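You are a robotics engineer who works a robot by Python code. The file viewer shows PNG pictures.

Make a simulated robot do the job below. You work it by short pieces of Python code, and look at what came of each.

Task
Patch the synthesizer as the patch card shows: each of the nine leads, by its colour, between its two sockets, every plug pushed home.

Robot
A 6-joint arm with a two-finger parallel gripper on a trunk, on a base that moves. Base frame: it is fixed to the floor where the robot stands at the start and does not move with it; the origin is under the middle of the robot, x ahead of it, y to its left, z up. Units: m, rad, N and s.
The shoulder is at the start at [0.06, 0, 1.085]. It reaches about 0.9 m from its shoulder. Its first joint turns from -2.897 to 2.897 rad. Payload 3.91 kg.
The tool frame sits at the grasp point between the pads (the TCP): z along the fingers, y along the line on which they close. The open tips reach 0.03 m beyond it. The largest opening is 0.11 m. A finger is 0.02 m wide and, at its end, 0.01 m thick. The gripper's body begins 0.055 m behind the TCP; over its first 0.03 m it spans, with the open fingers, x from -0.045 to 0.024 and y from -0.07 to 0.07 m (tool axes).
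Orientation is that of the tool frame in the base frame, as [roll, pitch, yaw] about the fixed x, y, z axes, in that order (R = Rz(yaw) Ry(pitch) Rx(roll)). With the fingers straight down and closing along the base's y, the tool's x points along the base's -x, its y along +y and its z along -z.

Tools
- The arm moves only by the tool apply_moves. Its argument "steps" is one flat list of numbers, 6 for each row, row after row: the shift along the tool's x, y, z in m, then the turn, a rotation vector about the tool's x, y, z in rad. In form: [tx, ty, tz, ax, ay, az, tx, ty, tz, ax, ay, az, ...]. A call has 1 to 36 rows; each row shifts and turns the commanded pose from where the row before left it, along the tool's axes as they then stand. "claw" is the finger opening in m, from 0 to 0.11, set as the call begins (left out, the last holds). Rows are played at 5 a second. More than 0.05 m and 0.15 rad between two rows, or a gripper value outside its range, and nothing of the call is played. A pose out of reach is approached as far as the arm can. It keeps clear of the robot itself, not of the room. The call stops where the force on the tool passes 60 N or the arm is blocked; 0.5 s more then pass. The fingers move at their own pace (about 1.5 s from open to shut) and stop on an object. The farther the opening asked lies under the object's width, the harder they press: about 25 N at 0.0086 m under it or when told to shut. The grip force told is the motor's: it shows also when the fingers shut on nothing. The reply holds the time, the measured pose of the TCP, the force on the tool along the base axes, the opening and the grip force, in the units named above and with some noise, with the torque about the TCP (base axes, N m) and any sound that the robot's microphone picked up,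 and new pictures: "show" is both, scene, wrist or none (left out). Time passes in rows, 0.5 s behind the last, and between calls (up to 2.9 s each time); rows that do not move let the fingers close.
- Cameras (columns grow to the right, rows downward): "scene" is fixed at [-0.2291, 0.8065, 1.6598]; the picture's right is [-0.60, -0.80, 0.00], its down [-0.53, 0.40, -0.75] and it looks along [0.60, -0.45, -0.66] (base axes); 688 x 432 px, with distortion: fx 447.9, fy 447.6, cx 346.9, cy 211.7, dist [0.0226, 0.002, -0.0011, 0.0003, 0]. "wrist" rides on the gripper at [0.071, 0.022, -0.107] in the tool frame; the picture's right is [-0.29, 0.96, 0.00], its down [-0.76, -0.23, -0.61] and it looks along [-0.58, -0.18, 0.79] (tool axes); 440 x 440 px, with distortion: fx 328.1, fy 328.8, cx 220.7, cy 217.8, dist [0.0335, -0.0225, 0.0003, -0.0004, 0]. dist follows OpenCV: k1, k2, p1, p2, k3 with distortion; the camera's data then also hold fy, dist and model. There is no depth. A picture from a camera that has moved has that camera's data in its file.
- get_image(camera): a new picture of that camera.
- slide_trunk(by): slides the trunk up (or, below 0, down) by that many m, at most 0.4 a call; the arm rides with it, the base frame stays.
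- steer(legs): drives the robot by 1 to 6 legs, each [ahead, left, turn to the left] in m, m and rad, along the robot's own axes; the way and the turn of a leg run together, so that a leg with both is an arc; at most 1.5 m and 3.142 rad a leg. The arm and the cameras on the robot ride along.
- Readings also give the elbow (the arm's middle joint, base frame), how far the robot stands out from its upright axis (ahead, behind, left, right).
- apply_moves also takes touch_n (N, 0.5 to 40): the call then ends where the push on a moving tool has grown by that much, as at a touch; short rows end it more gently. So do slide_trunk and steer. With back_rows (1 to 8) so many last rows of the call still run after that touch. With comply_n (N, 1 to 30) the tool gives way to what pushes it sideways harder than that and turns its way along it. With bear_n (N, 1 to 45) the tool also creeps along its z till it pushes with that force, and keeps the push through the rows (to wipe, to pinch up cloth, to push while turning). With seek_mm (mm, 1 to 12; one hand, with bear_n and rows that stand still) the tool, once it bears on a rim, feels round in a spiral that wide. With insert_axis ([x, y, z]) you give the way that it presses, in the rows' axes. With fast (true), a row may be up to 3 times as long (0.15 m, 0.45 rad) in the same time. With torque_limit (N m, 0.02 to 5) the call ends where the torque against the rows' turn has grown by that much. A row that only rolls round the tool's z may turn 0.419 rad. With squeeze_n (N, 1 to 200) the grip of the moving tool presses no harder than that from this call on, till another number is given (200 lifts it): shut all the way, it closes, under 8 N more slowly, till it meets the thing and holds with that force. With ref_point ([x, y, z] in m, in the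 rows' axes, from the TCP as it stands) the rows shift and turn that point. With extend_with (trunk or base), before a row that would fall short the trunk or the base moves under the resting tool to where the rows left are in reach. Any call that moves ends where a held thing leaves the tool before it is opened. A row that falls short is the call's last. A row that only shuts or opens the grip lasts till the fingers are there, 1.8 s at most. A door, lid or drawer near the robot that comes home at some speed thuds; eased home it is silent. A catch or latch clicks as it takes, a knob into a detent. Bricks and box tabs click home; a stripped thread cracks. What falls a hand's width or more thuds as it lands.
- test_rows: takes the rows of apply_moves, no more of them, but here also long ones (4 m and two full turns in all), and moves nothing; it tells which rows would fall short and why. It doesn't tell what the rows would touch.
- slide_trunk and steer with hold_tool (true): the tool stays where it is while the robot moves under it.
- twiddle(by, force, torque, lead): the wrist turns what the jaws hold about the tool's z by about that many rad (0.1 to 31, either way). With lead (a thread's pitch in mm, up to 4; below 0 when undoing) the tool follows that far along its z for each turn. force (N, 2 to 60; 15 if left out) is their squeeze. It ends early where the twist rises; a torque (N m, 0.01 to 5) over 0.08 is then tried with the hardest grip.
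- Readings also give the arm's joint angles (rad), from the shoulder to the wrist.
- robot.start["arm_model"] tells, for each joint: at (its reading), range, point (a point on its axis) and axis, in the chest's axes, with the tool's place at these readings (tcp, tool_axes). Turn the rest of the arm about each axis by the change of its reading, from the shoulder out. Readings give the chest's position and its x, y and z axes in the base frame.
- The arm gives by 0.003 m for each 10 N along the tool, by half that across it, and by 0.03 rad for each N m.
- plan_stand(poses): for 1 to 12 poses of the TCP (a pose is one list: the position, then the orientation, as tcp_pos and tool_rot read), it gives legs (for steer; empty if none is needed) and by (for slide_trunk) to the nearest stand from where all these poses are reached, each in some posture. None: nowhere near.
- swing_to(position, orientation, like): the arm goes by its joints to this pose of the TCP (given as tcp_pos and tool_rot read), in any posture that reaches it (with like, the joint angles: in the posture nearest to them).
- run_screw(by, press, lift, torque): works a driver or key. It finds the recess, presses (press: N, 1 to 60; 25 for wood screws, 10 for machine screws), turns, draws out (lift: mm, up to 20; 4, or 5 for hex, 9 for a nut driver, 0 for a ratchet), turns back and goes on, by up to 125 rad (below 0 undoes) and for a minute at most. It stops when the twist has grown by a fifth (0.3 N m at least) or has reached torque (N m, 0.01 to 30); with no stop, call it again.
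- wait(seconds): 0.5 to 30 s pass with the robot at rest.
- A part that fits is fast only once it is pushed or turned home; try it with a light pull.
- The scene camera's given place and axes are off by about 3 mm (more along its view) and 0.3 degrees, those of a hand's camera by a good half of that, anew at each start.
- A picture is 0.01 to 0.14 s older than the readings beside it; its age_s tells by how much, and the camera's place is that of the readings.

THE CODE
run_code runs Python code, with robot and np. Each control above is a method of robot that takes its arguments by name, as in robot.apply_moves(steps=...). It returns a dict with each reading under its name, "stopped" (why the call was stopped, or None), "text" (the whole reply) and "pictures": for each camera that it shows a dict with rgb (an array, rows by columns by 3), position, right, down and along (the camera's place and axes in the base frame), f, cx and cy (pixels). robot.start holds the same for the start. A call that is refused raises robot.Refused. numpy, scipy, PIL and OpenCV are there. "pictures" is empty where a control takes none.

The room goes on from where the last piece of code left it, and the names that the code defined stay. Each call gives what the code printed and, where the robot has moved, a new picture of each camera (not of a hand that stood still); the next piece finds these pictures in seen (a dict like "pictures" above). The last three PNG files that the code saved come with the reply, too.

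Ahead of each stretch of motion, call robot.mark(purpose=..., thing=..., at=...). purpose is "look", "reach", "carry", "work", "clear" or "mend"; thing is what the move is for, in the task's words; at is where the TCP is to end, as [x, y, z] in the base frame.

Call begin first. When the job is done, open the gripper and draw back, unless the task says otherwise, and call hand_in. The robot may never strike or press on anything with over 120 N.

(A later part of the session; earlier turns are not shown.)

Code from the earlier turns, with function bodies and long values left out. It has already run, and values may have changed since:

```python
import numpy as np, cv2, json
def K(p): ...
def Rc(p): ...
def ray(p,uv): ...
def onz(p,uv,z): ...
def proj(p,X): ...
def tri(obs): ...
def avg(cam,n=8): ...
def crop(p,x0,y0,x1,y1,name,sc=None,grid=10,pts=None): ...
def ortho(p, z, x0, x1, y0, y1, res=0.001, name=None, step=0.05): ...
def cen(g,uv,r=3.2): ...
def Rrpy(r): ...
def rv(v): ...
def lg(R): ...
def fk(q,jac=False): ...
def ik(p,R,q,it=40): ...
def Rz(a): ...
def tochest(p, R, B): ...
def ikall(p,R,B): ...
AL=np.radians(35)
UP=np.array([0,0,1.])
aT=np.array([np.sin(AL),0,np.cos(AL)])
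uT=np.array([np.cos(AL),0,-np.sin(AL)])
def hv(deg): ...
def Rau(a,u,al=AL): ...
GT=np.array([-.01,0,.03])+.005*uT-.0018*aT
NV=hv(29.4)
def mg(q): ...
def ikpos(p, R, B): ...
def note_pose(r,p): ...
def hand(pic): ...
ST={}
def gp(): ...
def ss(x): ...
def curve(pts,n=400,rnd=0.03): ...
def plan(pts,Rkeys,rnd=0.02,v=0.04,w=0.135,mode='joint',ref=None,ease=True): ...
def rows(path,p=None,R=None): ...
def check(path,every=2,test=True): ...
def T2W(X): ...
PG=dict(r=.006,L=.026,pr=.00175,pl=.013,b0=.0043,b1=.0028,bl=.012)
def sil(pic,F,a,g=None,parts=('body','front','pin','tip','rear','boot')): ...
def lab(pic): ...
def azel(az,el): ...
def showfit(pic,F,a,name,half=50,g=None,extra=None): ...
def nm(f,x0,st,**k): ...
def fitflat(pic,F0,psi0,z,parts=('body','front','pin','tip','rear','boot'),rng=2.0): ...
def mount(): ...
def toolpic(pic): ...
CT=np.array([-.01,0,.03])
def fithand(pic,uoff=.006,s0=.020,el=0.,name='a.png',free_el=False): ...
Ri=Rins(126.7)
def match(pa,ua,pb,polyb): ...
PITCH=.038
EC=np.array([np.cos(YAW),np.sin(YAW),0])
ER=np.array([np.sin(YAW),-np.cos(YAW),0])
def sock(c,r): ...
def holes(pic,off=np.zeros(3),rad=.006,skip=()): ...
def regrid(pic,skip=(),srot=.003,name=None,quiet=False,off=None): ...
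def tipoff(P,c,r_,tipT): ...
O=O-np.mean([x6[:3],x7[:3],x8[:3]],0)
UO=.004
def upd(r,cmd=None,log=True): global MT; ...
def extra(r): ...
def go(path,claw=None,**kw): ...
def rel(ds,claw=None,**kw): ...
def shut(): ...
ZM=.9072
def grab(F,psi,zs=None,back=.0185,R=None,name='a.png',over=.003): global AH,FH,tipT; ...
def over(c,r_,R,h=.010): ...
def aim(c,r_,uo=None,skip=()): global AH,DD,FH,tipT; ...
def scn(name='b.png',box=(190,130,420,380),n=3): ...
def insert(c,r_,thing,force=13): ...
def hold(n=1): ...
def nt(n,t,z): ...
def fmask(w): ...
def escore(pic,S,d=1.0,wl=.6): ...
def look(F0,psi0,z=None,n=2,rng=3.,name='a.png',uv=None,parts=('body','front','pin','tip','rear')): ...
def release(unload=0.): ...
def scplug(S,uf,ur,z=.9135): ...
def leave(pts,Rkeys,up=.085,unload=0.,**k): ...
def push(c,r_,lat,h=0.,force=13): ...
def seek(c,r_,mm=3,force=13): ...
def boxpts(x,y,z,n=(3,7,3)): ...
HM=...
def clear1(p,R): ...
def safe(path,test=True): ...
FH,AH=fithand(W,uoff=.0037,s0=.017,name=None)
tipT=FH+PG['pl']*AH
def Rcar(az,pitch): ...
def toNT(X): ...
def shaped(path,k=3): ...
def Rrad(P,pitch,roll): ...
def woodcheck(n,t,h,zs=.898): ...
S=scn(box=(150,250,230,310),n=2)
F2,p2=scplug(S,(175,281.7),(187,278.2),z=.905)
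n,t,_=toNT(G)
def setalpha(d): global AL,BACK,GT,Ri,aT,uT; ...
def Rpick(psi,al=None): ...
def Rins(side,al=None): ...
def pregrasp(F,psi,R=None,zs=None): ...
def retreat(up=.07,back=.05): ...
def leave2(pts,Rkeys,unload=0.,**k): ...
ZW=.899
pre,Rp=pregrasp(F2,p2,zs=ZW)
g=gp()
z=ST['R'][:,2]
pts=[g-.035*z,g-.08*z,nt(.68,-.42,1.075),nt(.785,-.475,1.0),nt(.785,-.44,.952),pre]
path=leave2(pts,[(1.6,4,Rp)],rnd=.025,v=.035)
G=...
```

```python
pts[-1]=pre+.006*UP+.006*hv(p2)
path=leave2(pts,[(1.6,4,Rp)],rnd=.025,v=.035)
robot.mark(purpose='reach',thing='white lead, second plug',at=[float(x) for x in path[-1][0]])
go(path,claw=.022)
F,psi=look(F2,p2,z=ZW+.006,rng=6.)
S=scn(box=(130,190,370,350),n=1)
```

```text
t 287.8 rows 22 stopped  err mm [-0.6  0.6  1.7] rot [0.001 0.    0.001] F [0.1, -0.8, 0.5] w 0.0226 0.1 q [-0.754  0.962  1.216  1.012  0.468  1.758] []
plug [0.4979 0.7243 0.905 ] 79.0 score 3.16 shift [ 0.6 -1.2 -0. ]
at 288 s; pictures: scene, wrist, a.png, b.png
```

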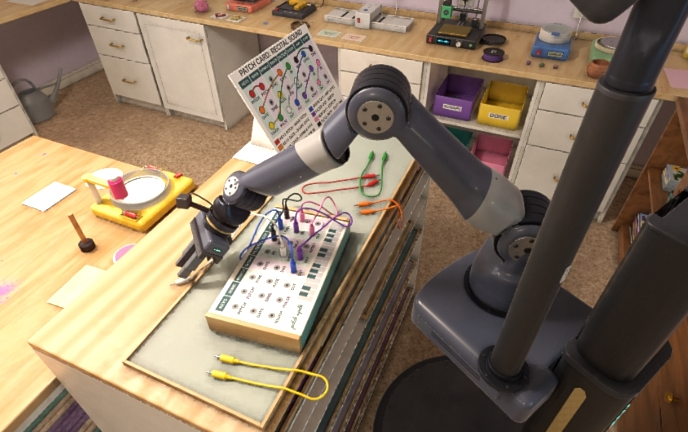

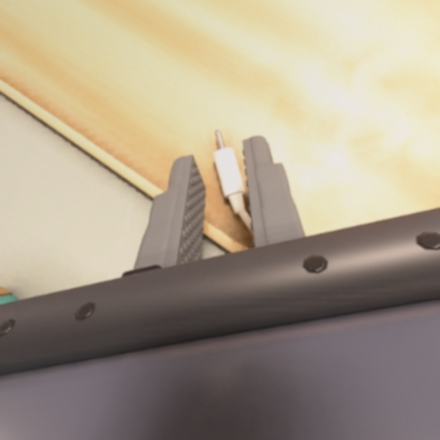

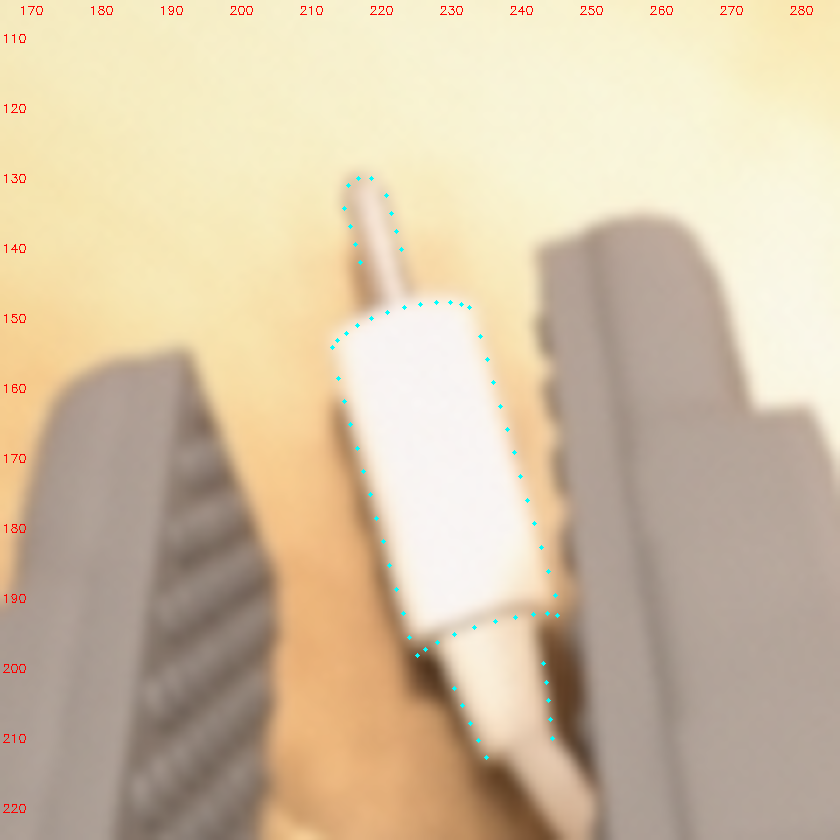

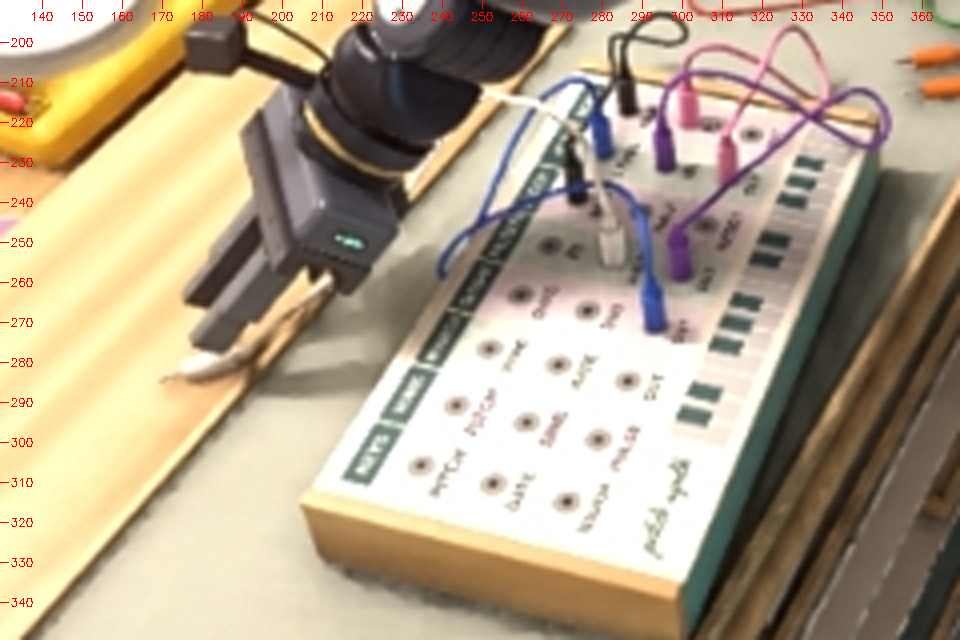

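```python
W=ST['W'];crop(W,60,110,270,270,'a.png',grid=10)
Sx=avg('scene',3);crop(Sx,160,255,220,300,'b.png',grid=5,pts=proj(Sx,[F-[.003,-.003,0]+.0138*hv(psi),F-[.003,-.003,0]]))
for z in (.90,.905,.91,.915): print(z,[tuple(map(float,toNT(onz(W,uv,z)))) for uv in [(100,149),(100,156),(230,236),(230,244)]])
```

```text
0.9 [(0.751, -0.458, 0.9), (0.748, -0.455, 0.9), (0.752, -0.358, 0.9), (0.748, -0.355, 0.9)]
0.905 [(0.752, -0.454, 0.905), (0.748, -0.452, 0.905), (0.752, -0.357, 0.905), (0.749, -0.354, 0.905)]
0.91 [(0.752, -0.451, 0.91), (0.749, -0.448, 0.91), (0.753, -0.356, 0.91), (0.749, -0.353, 0.91)]
0.915 [(0.752, -0.447, 0.915), (0.749, -0.445, 0.915), (0.753, -0.355, 0.915), (0.749, -0.353, 0.915)]
at 288 s; pictures: a.png, b.png
```

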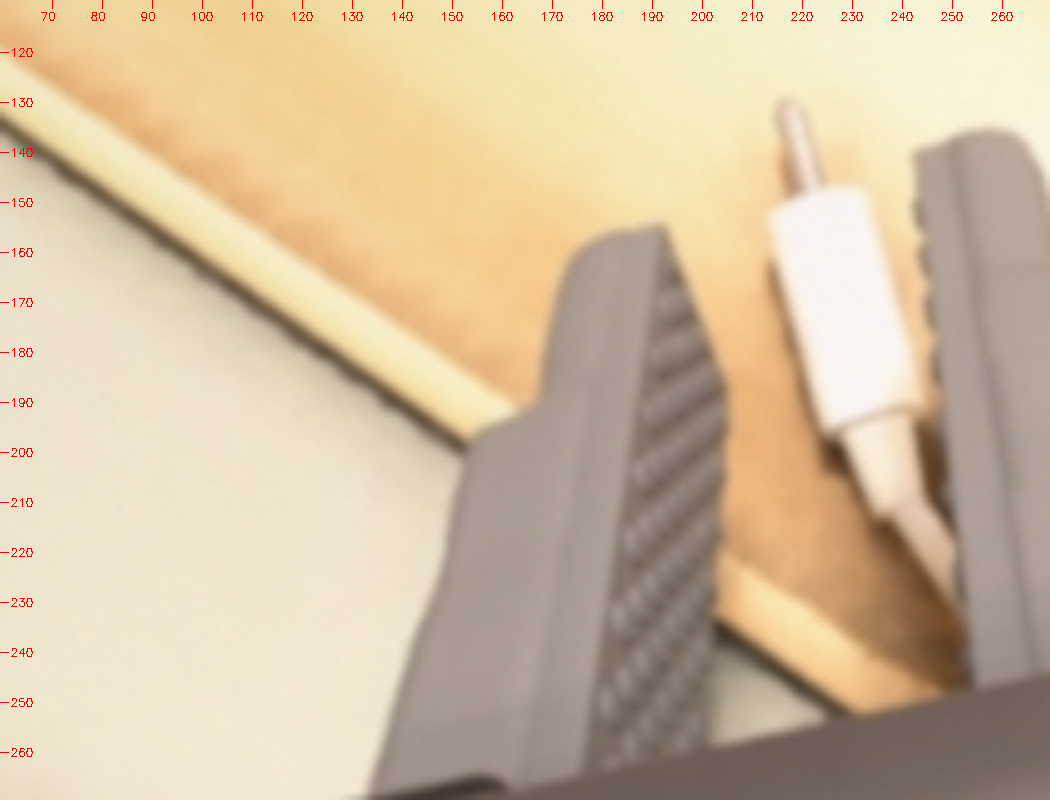

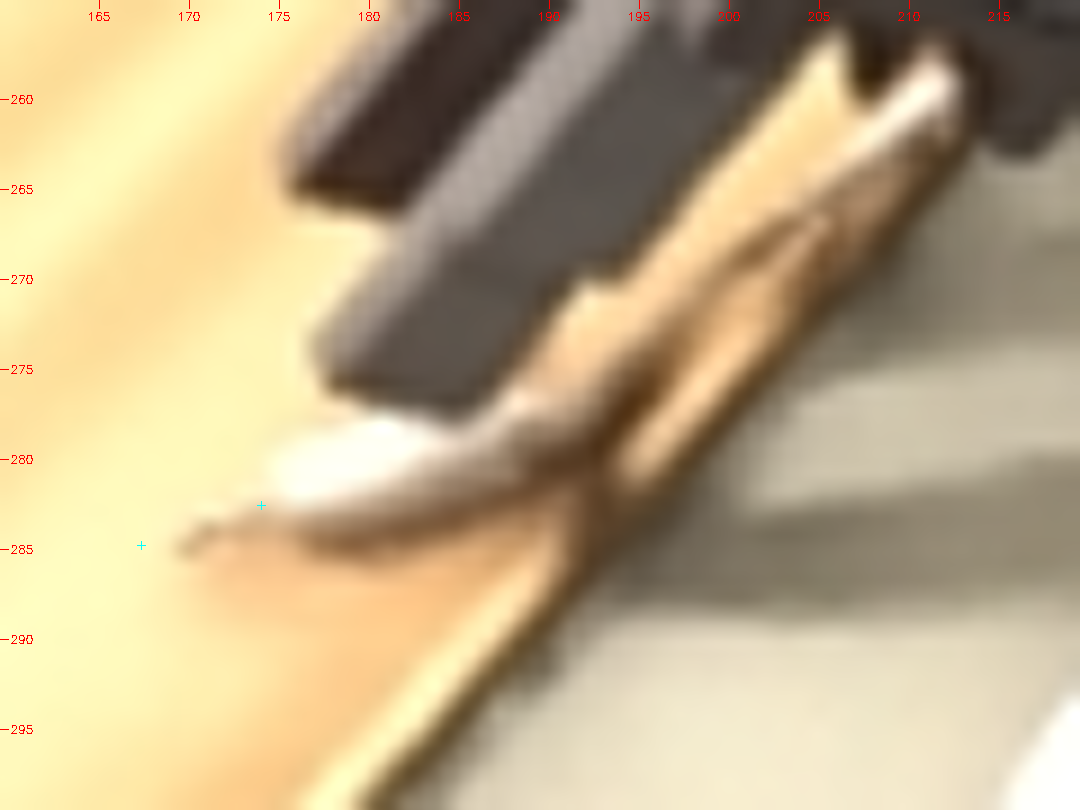

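```python
def down(F,psi,zs=None,back=None,R=None,over=.003,lat=0.,claw=None):
    zs=ZM if zs is None else zs;back=BACK if back is None else back
    G=F-back*hv(psi)+lat*hv(psi-90);G[2]=zs+.005;R=Rpick(psi) if R is None else R
    g=gp();pts=[G+.004*UP]
    if g[2]-G[2]>.016: pts=[G+.012*UP-.001*hv(psi)]+pts
    path=plan(pts,[(0,1,R,'slerp')],v=.005,rnd=.002,ease=False)
    n=int(np.ceil((.004+over)/.0012));path+=[(path[-1][0]-.0012*(i+1)*UP,R) for i in range(n)]
    r=go(path,touch_n=2.5,claw=claw);z=(ST['pm']+ST['Rm']@GT)[2];print('grip z',round(z,4))
    return r['stopped'],z
def close(name='c.png'):
    global FH,AH,tipT
    r=shut();W=avg('wrist',2);ST['W']=W
    FH,AH=fithand(W,uoff=UO,s0=BACK-.002,name=name);tipT=FH+PG['pl']*AH
st,z=down(F,psi,zs=ZW,lat=.0015,claw=.019,over=.004)
W=avg('wrist',2);crop(W,150,90,300,250,'a.png',grid=10)
if st and z<.9085: close()
```

```text
t 290.2 rows 12 stopped stopped in row 10: the force on the tool changed by as much  err mm [ 1.  -1.1  6.2] rot [ 0.003  0.    -0.002] F [0.6, -0.6, 1.0] w 0.0196 0.0 q [-0.74   1.03   1.18   1.08   0.499  1.637] []
grip z 0.9058
t 290.9 rows 1 stopped  err mm [-0.3  1.3 -0.3] rot [ 0.001 -0.001 -0.004] F [-0.4, 0.8, 0.4] w 0.0106 24.9 q [-0.742  1.03   1.178  1.077  0.497  1.642] []
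in hand: s,y,yaw [21.45  1.   -0.33] score 3.12 tip px [211.7 112.8]
at 291 s; pictures: scene, wrist, a.png, c.png
```

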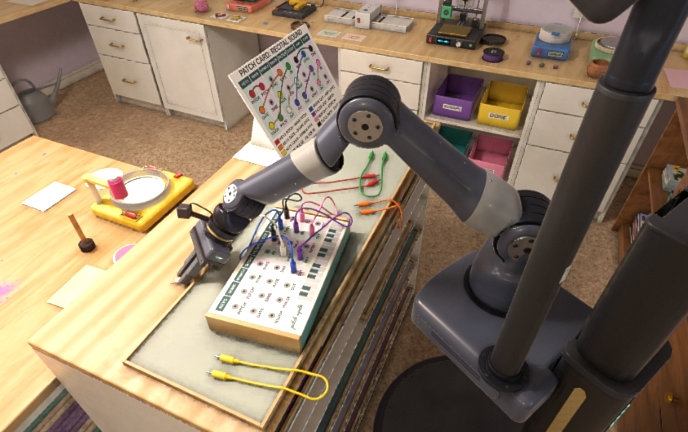

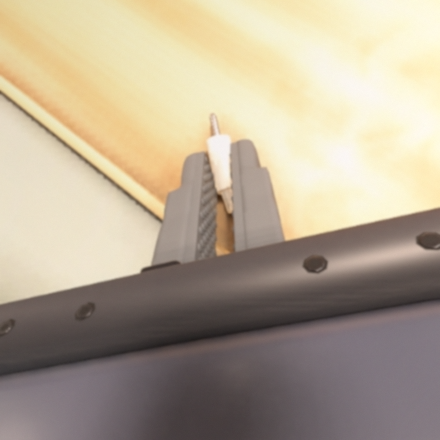

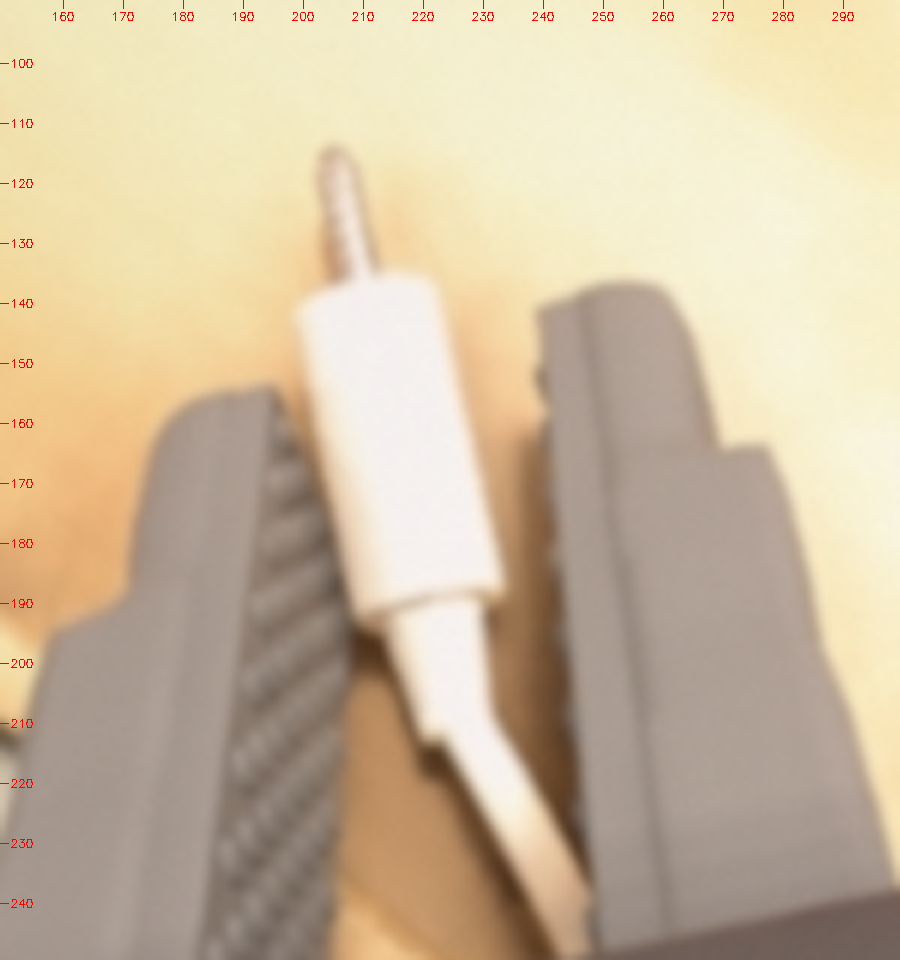

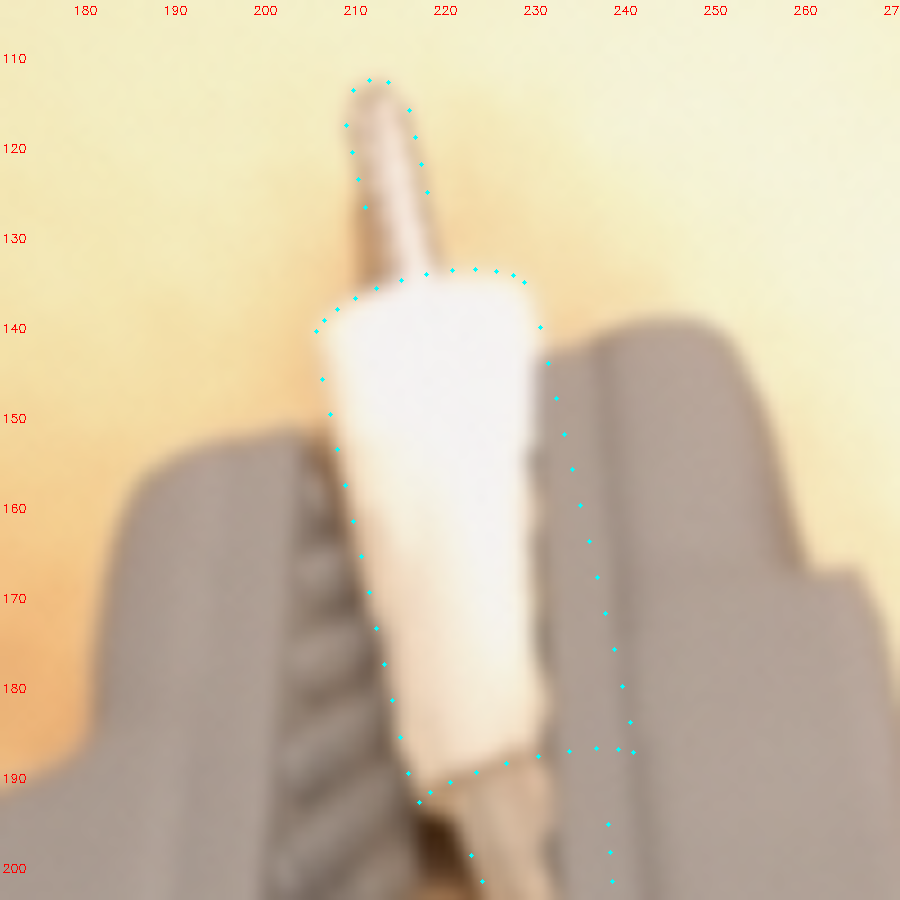

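```python
ZW=.8995
g=gp()
pts=[g+.035*UP,nt(.745,-.375,1.03),nt(.63,-.365,1.07),over(2,2,Ri)+.028*UP,over(2,2,Ri)]
path=plan(pts,[(.8,3.8,Ri)],rnd=.03,v=.035)
safe(path)
robot.mark(purpose='carry',thing='white lead, second plug',at=[float(x) for x in path[-1][0]])
go(path);aim(2,2)
S=scn(box=(170,170,370,330),n=1)
```

```text
rows 19 clear table,synth,plugs,card mm [ 37.  16.  56. 303.] at [0 0 0 0] | min elbow 0.61 min j6 0.51 max j6 1.75 max|j5| 1.03 max|j7| 2.37 step 0.16
every row is in reach
t 295.2 rows 19 stopped  err mm [-1.1 -1.5  0.7] rot [-0.     0.003 -0.003] F [-0.3, 0.2, 0.0] w 0.0108 24.5 q [-1.288  0.845  1.239 -0.597  1.593  2.372] []
grid {(1, 1): 0.25, (1, 2): 0.13, (2, 0): 0.06, (2, 1): 0.15, (2, 2): 0.45, (3, 0): 0.1, (4, 0): 0.22} shift mm [-1.51 -0.32 -1.93] rot [-0.0021 -0.0025  0.0015]
in hand: s,y,yaw [21.06  1.22 -0.28] score 3.08 tip px [212.3 113.4]
tip - socket (right,front,up) mm [0.32 2.79 9.58] axis [0.001 0.007]
at 295 s; pictures: scene, wrist, a.png, b.png
```

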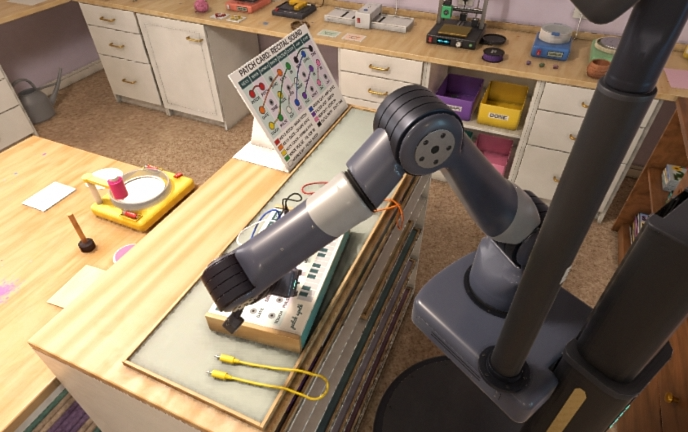

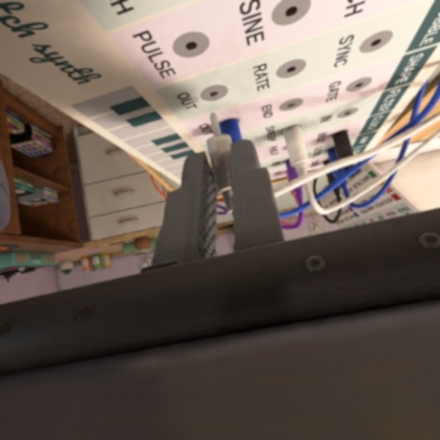

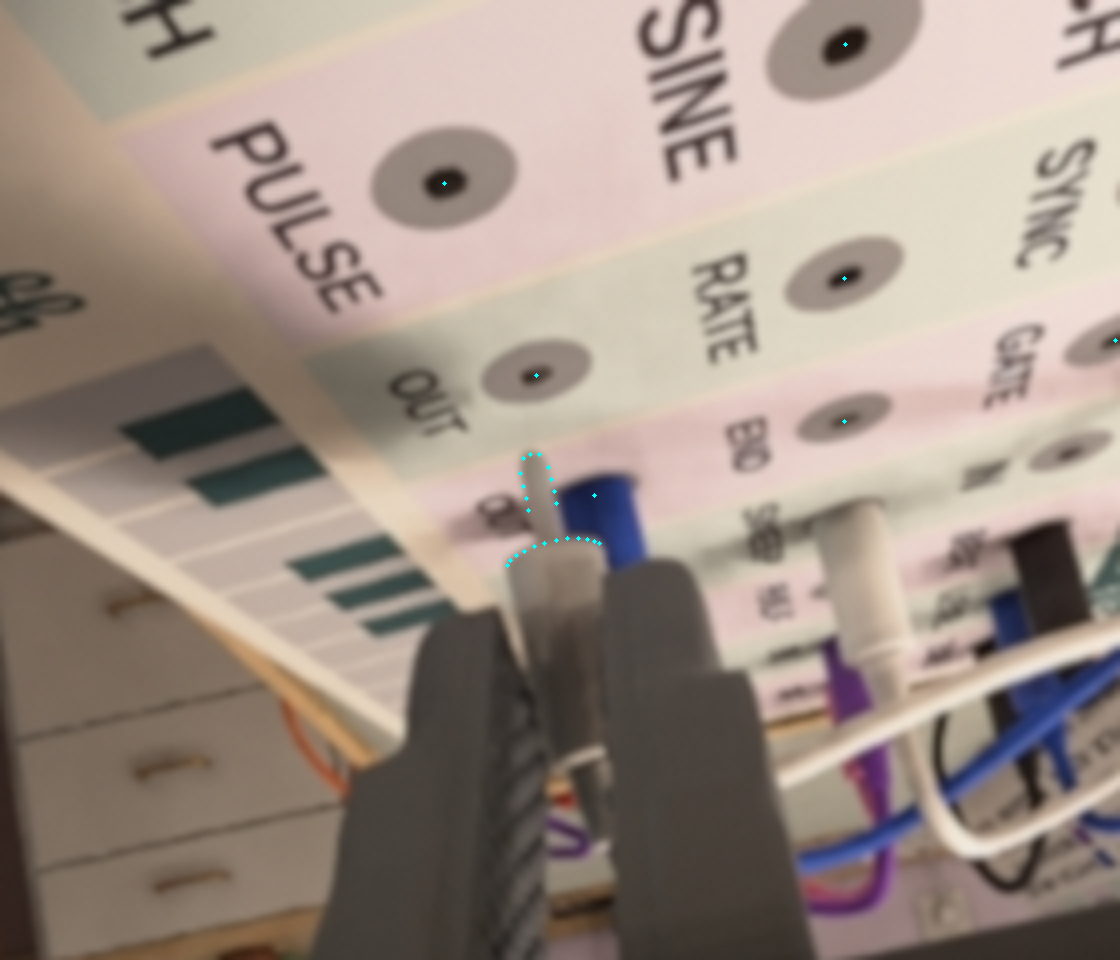

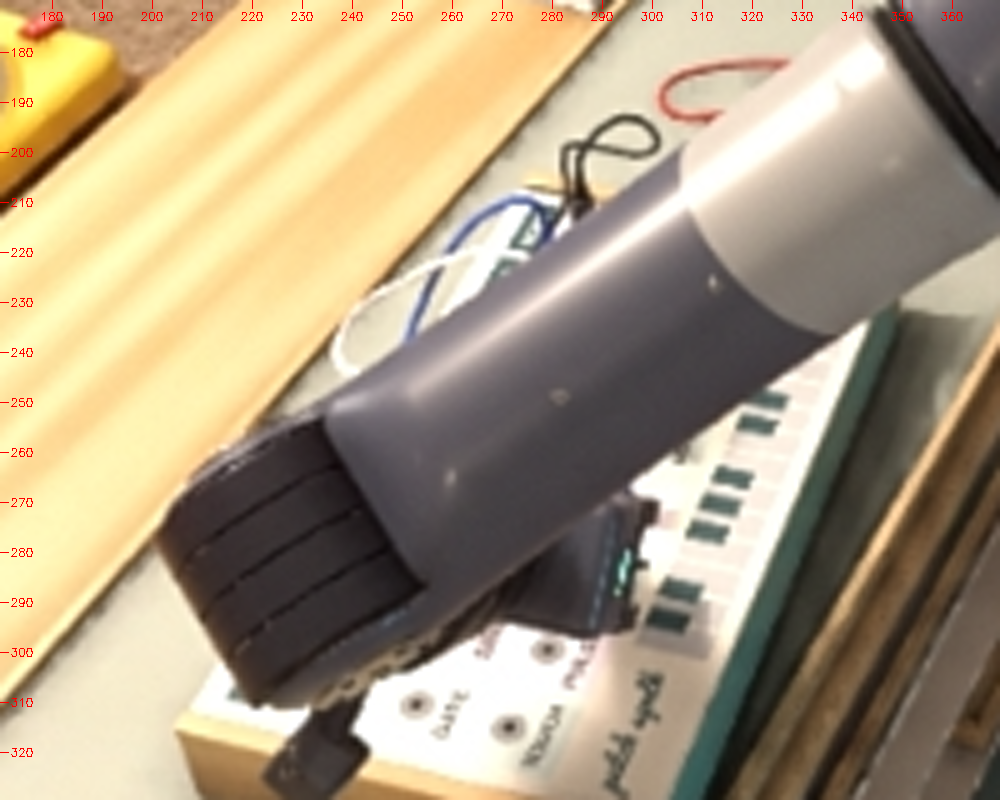

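```python
def near(c,r_,h=.004):
    lat=-DD*[1,1,0];dz=-(DD[2]-h)*UP
    rel([lat*.7+dz*.5,lat*.3+dz*.5]);aim(c,r_)
near(2,2)
```

```text
t 295.8 rows 2 stopped  err mm [-0.6  1.3 -0.4] rot [-0.     0.002 -0.002] F [-0.7, -0.2, -0.7] w 0.0108 25.0 q [-1.285  0.862  1.223 -0.597  1.592  2.37 ] []
grid {(1, 1): 0.25, (1, 2): 0.11, (2, 0): 0.02, (2, 1): 0.17, (3, 0): 0.05} shift mm [ 0.28 -0.8  -0.28] rot [-0.0015 -0.001  -0.0011]
in hand: s,y,yaw [20.95  1.21 -0.13] score 3.12 tip px [212.5 113.5]
tip - socket (right,front,up) mm [-1.28 -1.87  5.08] axis [0.    0.005]
at 296 s; pictures: scene, wrist, a.png
```

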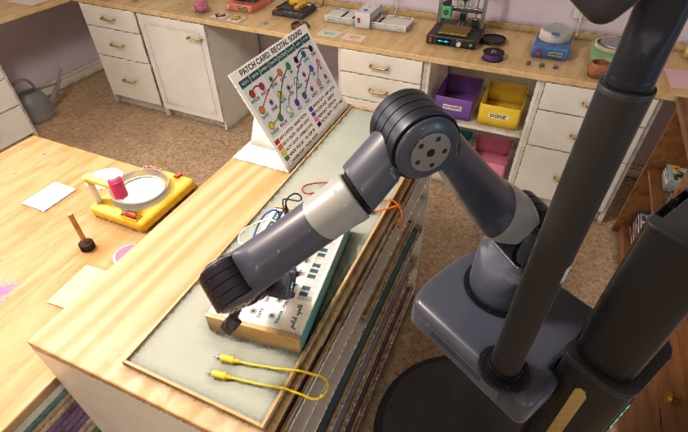

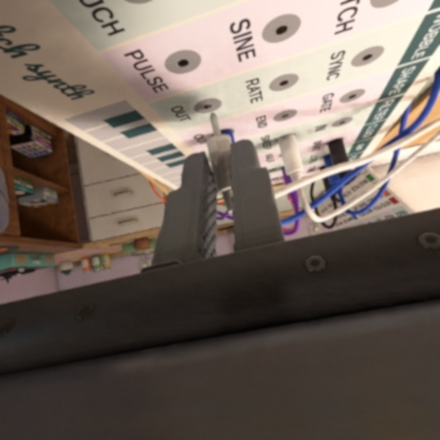

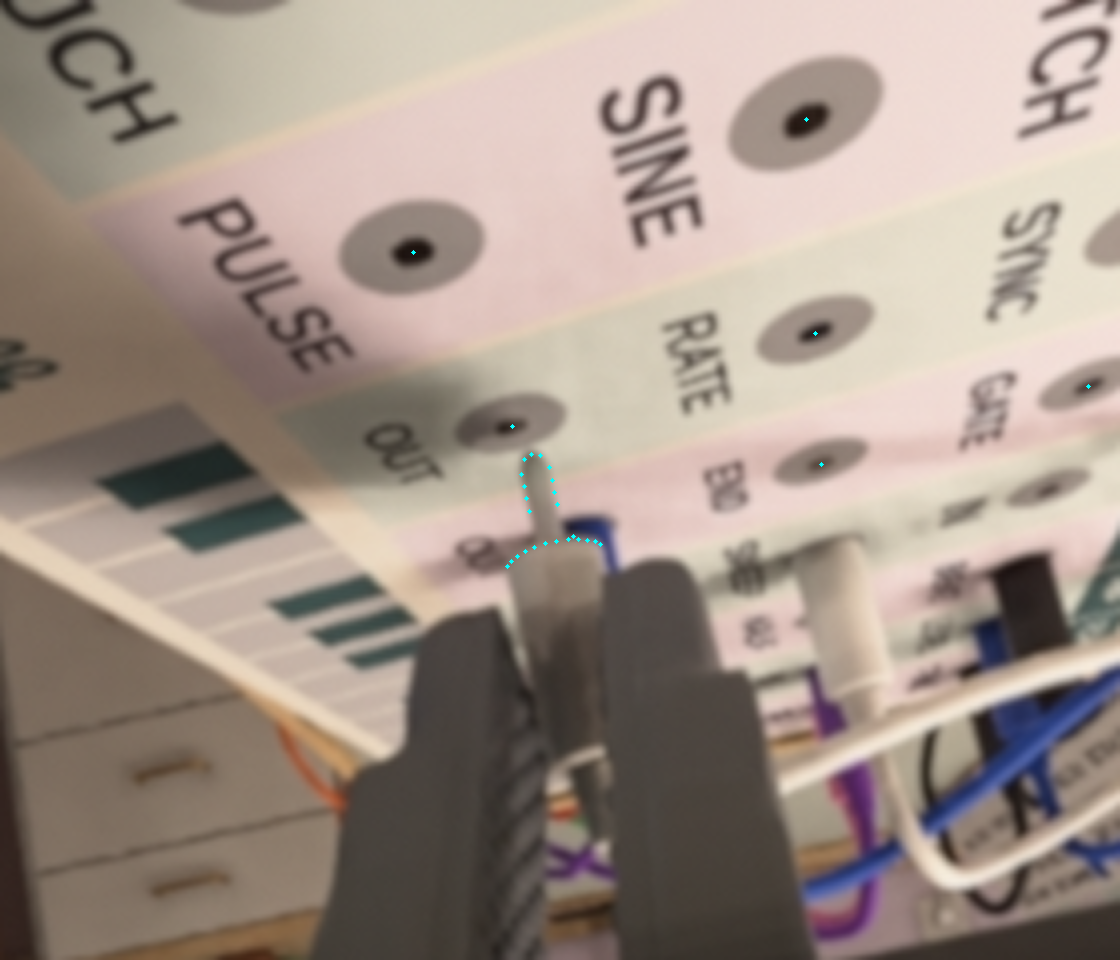

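```python
DD=DD[2]*UP-.0005*EC-.0017*ER
r=insert(2,2,'white lead, plug into WOBBLE OUT')
```

```text
t 299.5 rows 15 stopped stopped in row 15: the force on the tool changed by as much  err mm [-1.   0.8  6.4] rot [-0.011 -0.    -0.006] F [-2.0, -2.1, 2.6] w 0.0108 25.3 q [-1.286  0.897  1.229 -0.6    1.571  2.395] ['heard: snap']
grid {(0, 2): 0.02, (1, 0): 0.15, (1, 1): 0.18, (2, 0): 0.22, (2, 1): 0.21} shift mm [ 0.11 -0.99 -1.47] rot [-0.0033 -0.0027 -0.0009]
tip - socket (right,front,up) mm [ -0.08  -0.14 -13.62] axis [0.012 0.009]
SNAP (2, 2)
at 299 s; pictures: scene, wrist, a.png
```

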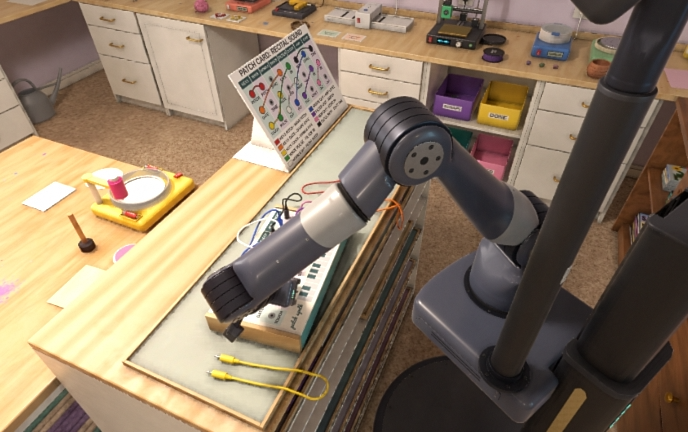

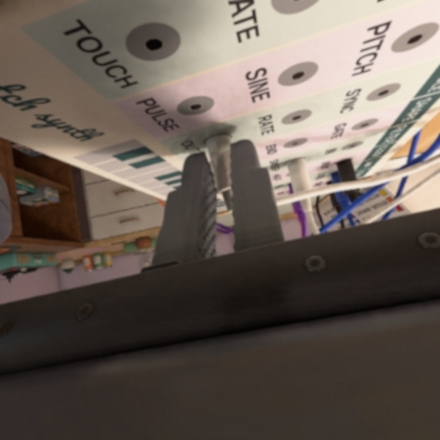

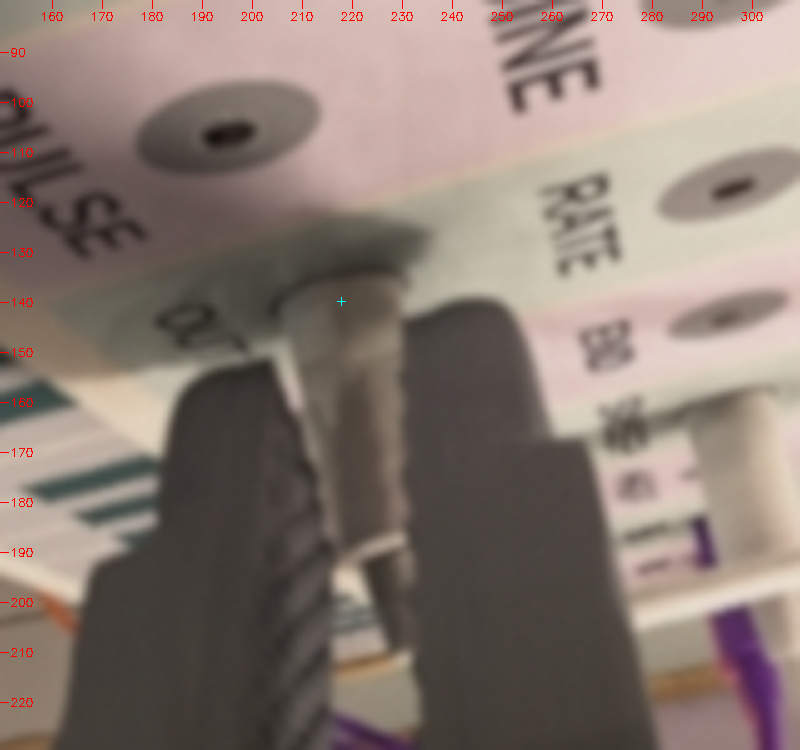

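```python
g=gp();z=ST['R'][:,2]
setalpha(35)
Fg=np.array([.604,.081,ZM+.005])+.013*hv(-50);pg=-50
pre,Rp=pregrasp(Fg,pg);print(toNT(pre),ikpos(pre-Rp@GT,Rp,ST['B']).round(2))
g=gp()
pts=[g-.035*z,g-.065*z+.06*UP,nt(.53,-.25,1.14),nt(.54,.05,1.12),pre+.07*UP-.02*hv(pg),pre]
path=leave2(pts,[(1.5,5.3,Rp)],rnd=.035,v=.045,w=.145)
safe(path)
for i,(p,R) in list(enumerate(path))[::3]:
    G=p+R@GT;print(i,toNT(G),ikpos(p,R,ST['B']).round(2),(clear1(p,R)[0]*1e3).round(0))
```

```text
[0.563 0.21  0.932] [-0.14  0.81  1.7  -1.58  0.77 -0.81]
rows 30 clear table,synth,plugs,card mm [ 31.  46.  68. 153.] at [29  0  0 29] | min elbow 1.08 min j6 0.77 max j6 1.8 max|j5| 1.58 max|j7| 2.4 step 0.15
every row is in reach
0 [ 0.542 -0.33   0.975] [-1.29  0.9   1.23 -0.6   1.56  2.4 ] [ 67.  46.  68. 491.]
3 [ 0.536 -0.361  1.071] [-1.34  0.81  1.08 -0.6   1.79  2.22] [159. 138. 157. 545.]
6 [ 0.532 -0.282  1.123] [-1.26  0.6   1.28 -0.68  1.76  1.79] [201. 160. 157. 507.]
9 [ 0.532 -0.203  1.136] [-1.14  0.46  1.47 -0.78  1.66  1.35] [212. 171. 141. 456.]
12 [ 0.534 -0.13   1.132] [-1.01  0.38  1.62 -0.87  1.54  0.92] [203. 162. 133. 407.]
15 [ 0.536 -0.062  1.127] [-0.85  0.33  1.72 -0.96  1.41  0.48] [199. 158. 127. 365.]
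18 [0.539 0.004 1.122] [-0.68  0.31  1.77 -1.05  1.27  0.02] [191. 150. 147. 326.]
21 [0.543 0.068 1.101] [-0.5   0.35  1.79 -1.14  1.12 -0.39] [178. 153. 177. 284.]
24 [0.551 0.128 1.055] [-0.34  0.47  1.79 -1.27  0.95 -0.72] [148. 162. 181. 232.]
27 [0.56  0.191 0.986] [-0.19  0.67  1.73 -1.44  0.81 -0.95] [ 85. 151. 166. 181.]
at 299 s; pictures: scene, wrist
```

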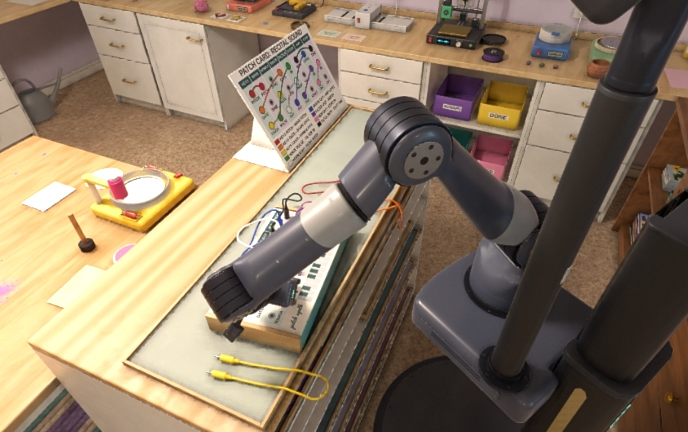

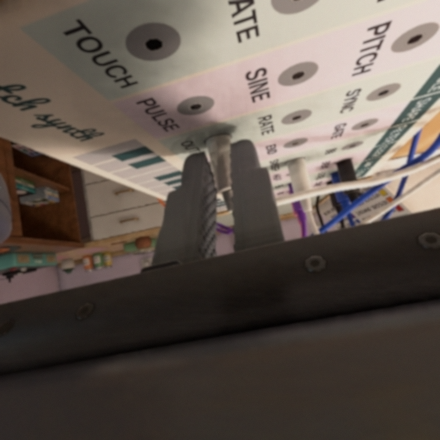

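```python
robot.mark(purpose='reach',thing='green lead, first plug',at=[float(x) for x in path[-1][0]])
go(path,claw=.023)
F,psi=look(Fg,pg,rng=8.)
S=scn(box=(190,170,370,350),n=4)
```

```text
t 306.7 rows 30 stopped  err mm [ 4.4 -1.3 -2.3] rot [-0.    -0.001 -0.004] F [0.8, -0.9, 0.2] w 0.0226 0.1 q [-0.141  0.819  1.681 -1.578  0.77  -0.815] []
plug [0.6165 0.0732 0.9122] -50.5 score 3.45 shift [-2.6  1.6  0. ]
at 307 s; pictures: scene, wrist, a.png, b.png
```

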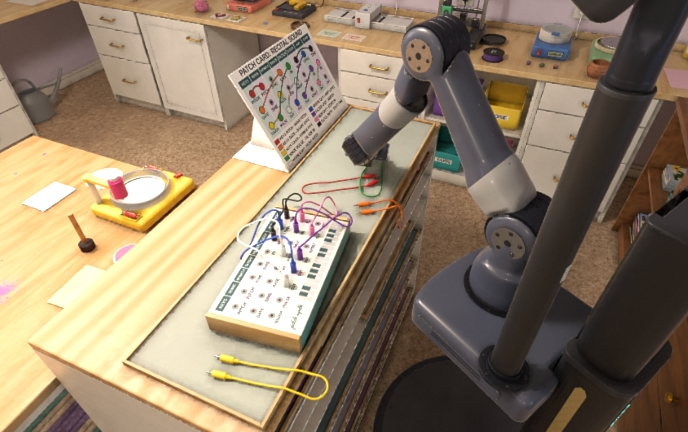

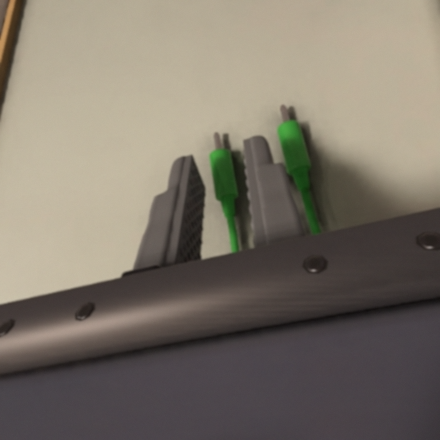

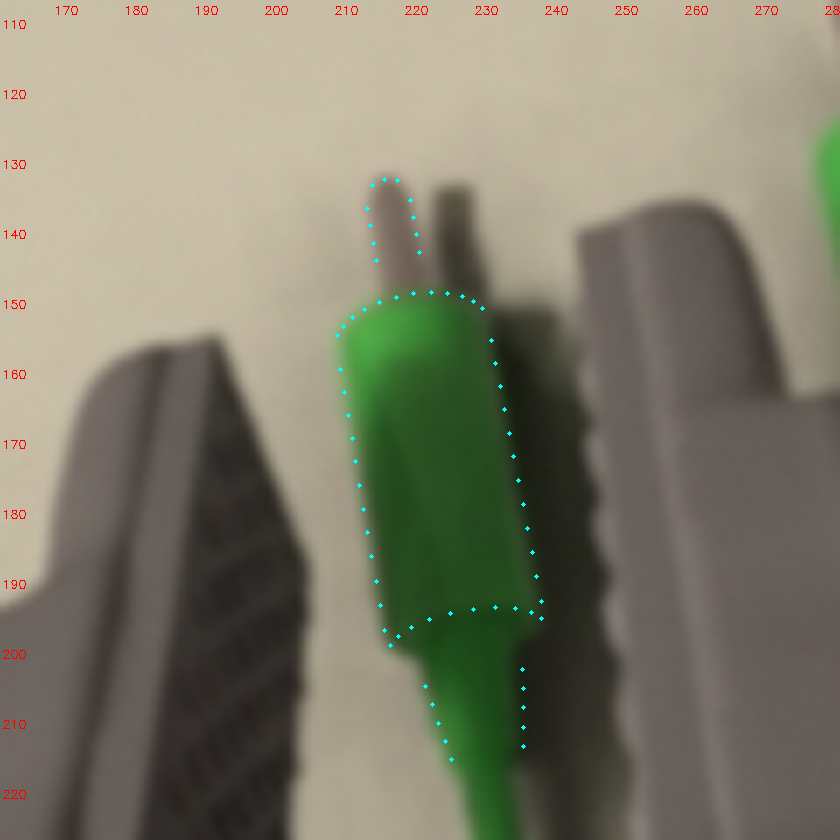

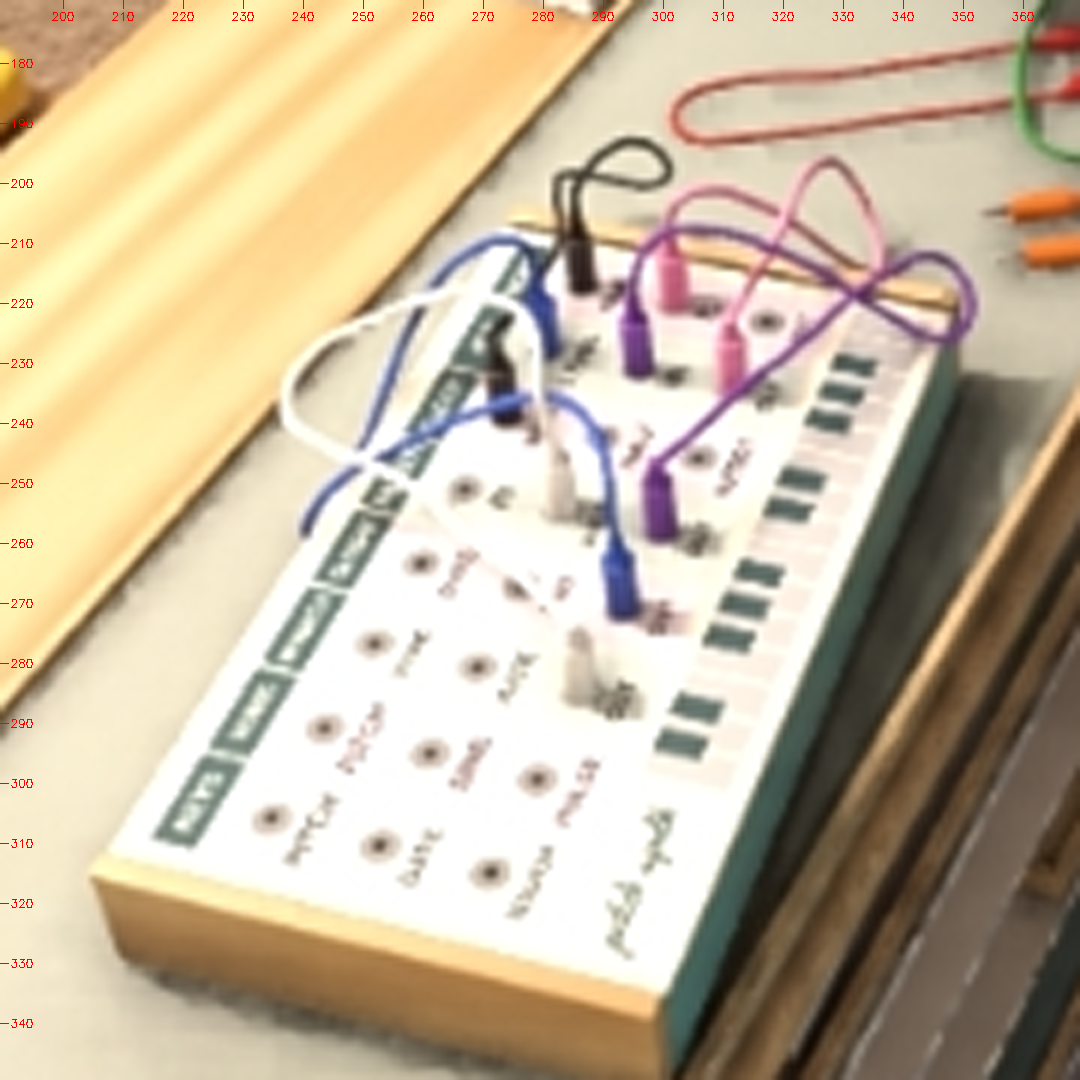

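```python
P=ST['P'];crop(P,260,110,440,250,'b.png',grid=10)
def toCR(X): X=np.array(X);return np.round([(X-O)@EC/PITCH,(X-O)@ER/PITCH,X[2]],3)
S=ST['S'];print('scene check',[proj(S,sock(*k)).round(1) for k in [(4,0),(3,0),(2,0),(2,1),(0,0),(0,2)]])
F,psi=look(F,psi,rng=3.)
```

```text
scene check [array([266.7, 249.5]), array([259.4, 261.9]), array([251.6, 275.1]), array([268.7, 279.1]), array([234.6, 304.1]), array([271. , 313.1])]
plug [0.6165 0.0731 0.9122] -50.6 score 3.5 shift [-2.6  1.6  0. ]
at 307 s; pictures: b.png, a.png
```

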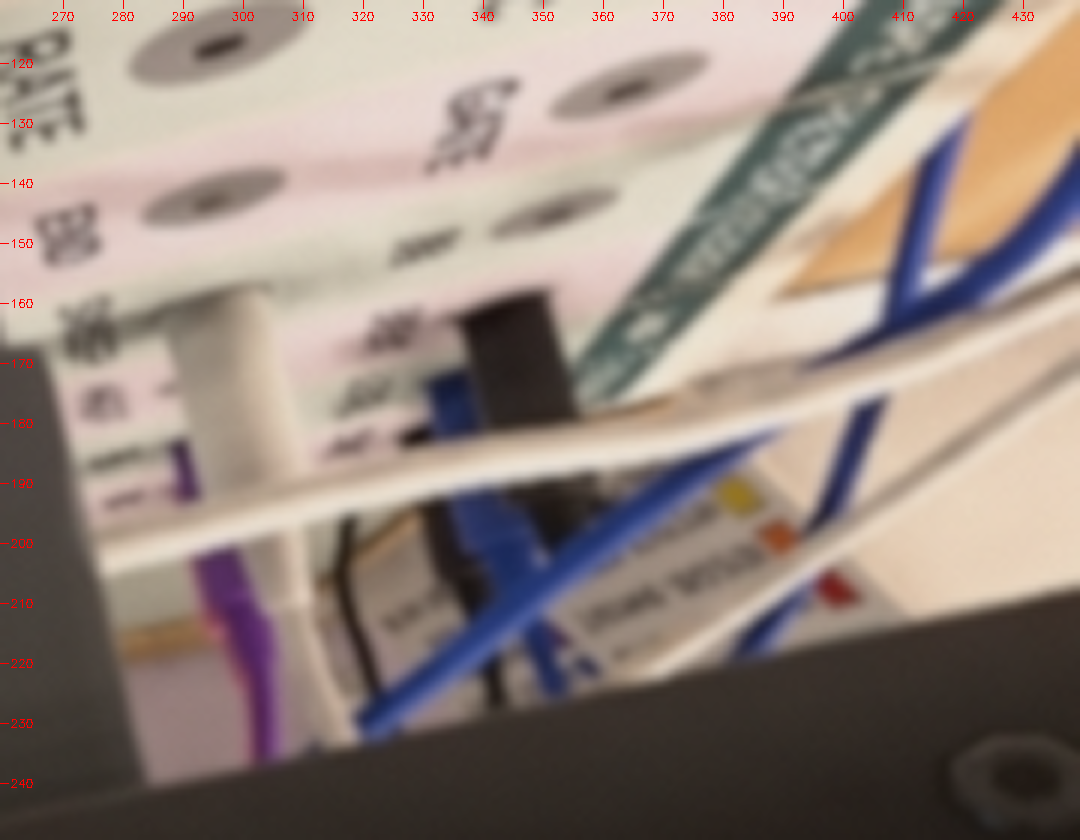

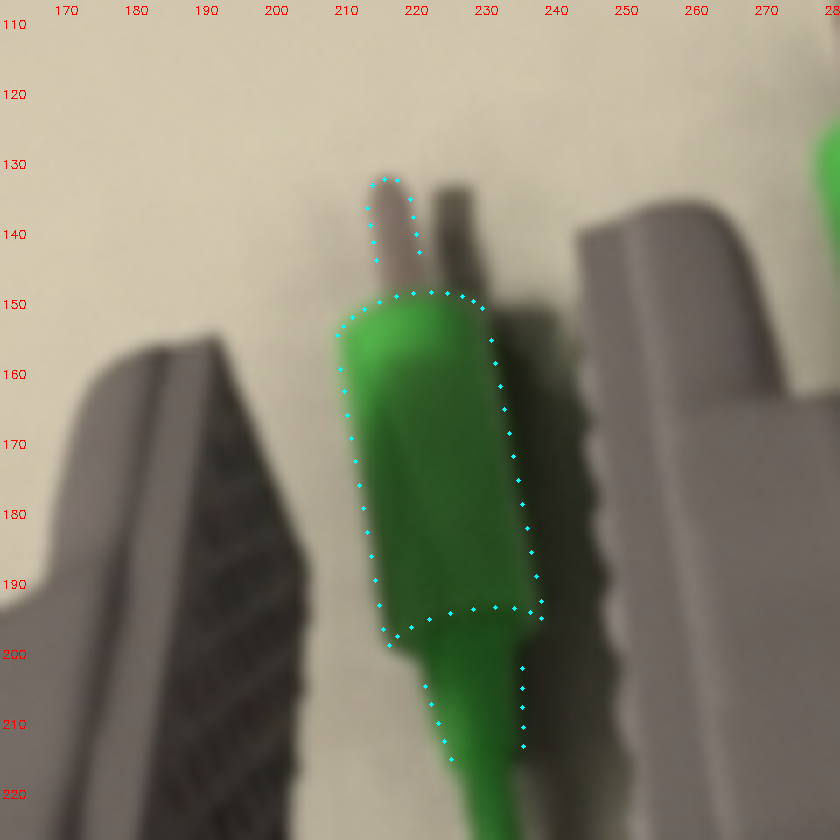

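```python
SO=np.array([.5,1.6])  # scene pixel offset at the panel
def strand(S,us,P,up,so=SO):
    up=np.array(up,float);tt=np.linspace(0,len(up)-1,300);U=np.c_[np.interp(tt,np.arange(len(up)),up[:,0]),np.interp(tt,np.arange(len(up)),up[:,1])]
    out=[]
    for uv in us:
        zs=np.arange(.91,1.10,.001);X=np.array([onz(S,np.array(uv)-so,z) for z in zs]);Q=proj(P,X)
        D=np.linalg.norm(Q[:,None]-U[None],axis=2).min(1);i=D.argmin();out.append(X[i]);print(uv,toCR(X[i]),'res',D[i].round(1))
    return np.array(out)
print('white near');strand(S,[(281,270),(272,263),(262,254),(252,247),(243,243),(238,240)],P,[(276,202),(300,195),(330,189),(370,181),(400,173),(439,158)])
print('white far');strand(S,[(279,226),(272,220),(262,219),(252,222),(243,227)],P,[(318,233),(340,240),(366,223),(400,197),(439,169)])
print('blue near');strand(S,[(289,243),(281,236),(272,237),(262,241),(252,246),(245,251),(240,258)],P,[(300,245),(320,231),(350,208),(390,180),(420,159),(439,138)])
print('blue far');strand(S,[(272,209),(265,213),(258,222),(254,233),(250,243)],P,[(384,218),(396,200),(404,178),(412,150),(419,130)]);
```

```text
white near
(281, 270) [2.245 1.663 0.983] res 17.5
(272, 263) [2.529 1.035 0.985] res 0.4
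(262, 254) [3.032 0.223 0.983] res 0.7
(252, 247) [ 3.436 -0.574  0.98 ] res 0.2
(243, 243) [ 3.651 -1.242  0.977] res 11.4
(238, 240) [ 3.768 -1.605  0.978] res 34.1
white far
(279, 226) [4.708 0.593 1.009] res 0.1
(272, 220) [ 5.193 -0.056  1.004] res 0.3
(262, 219) [ 5.449 -0.841  0.991] res 0.5
(252, 222) [ 5.351 -1.482  0.979] res 0.1
(243, 227) [ 4.832 -1.816  0.978] res 15.9
blue near
(289, 243) [3.73  1.572 1.004] res 20.6
(281, 236) [4.115 0.946 1.004] res 0.5
(272, 237) [4.145 0.365 0.994] res 0.3
(262, 241) [ 3.909 -0.166  0.985] res 0.1
(252, 246) [ 3.575 -0.652  0.977] res 0.2
(245, 251) [ 3.31  -0.992  0.968] res 0.0
(240, 258) [ 2.598 -0.914  0.975] res 20.8
blue far
(272, 209) [ 6.279 -0.548  0.997] res 12.3
(265, 213) [ 5.856 -0.815  0.996] res 0.1
(258, 222) [ 5.705 -1.296  0.969] res 0.1
(254, 233) [ 5.077 -1.316  0.956] res 0.1
(250, 243) [ 4.38  -1.269  0.95 ] res 2.1
at 307 s; pictures: none, as the robot has not moved
```

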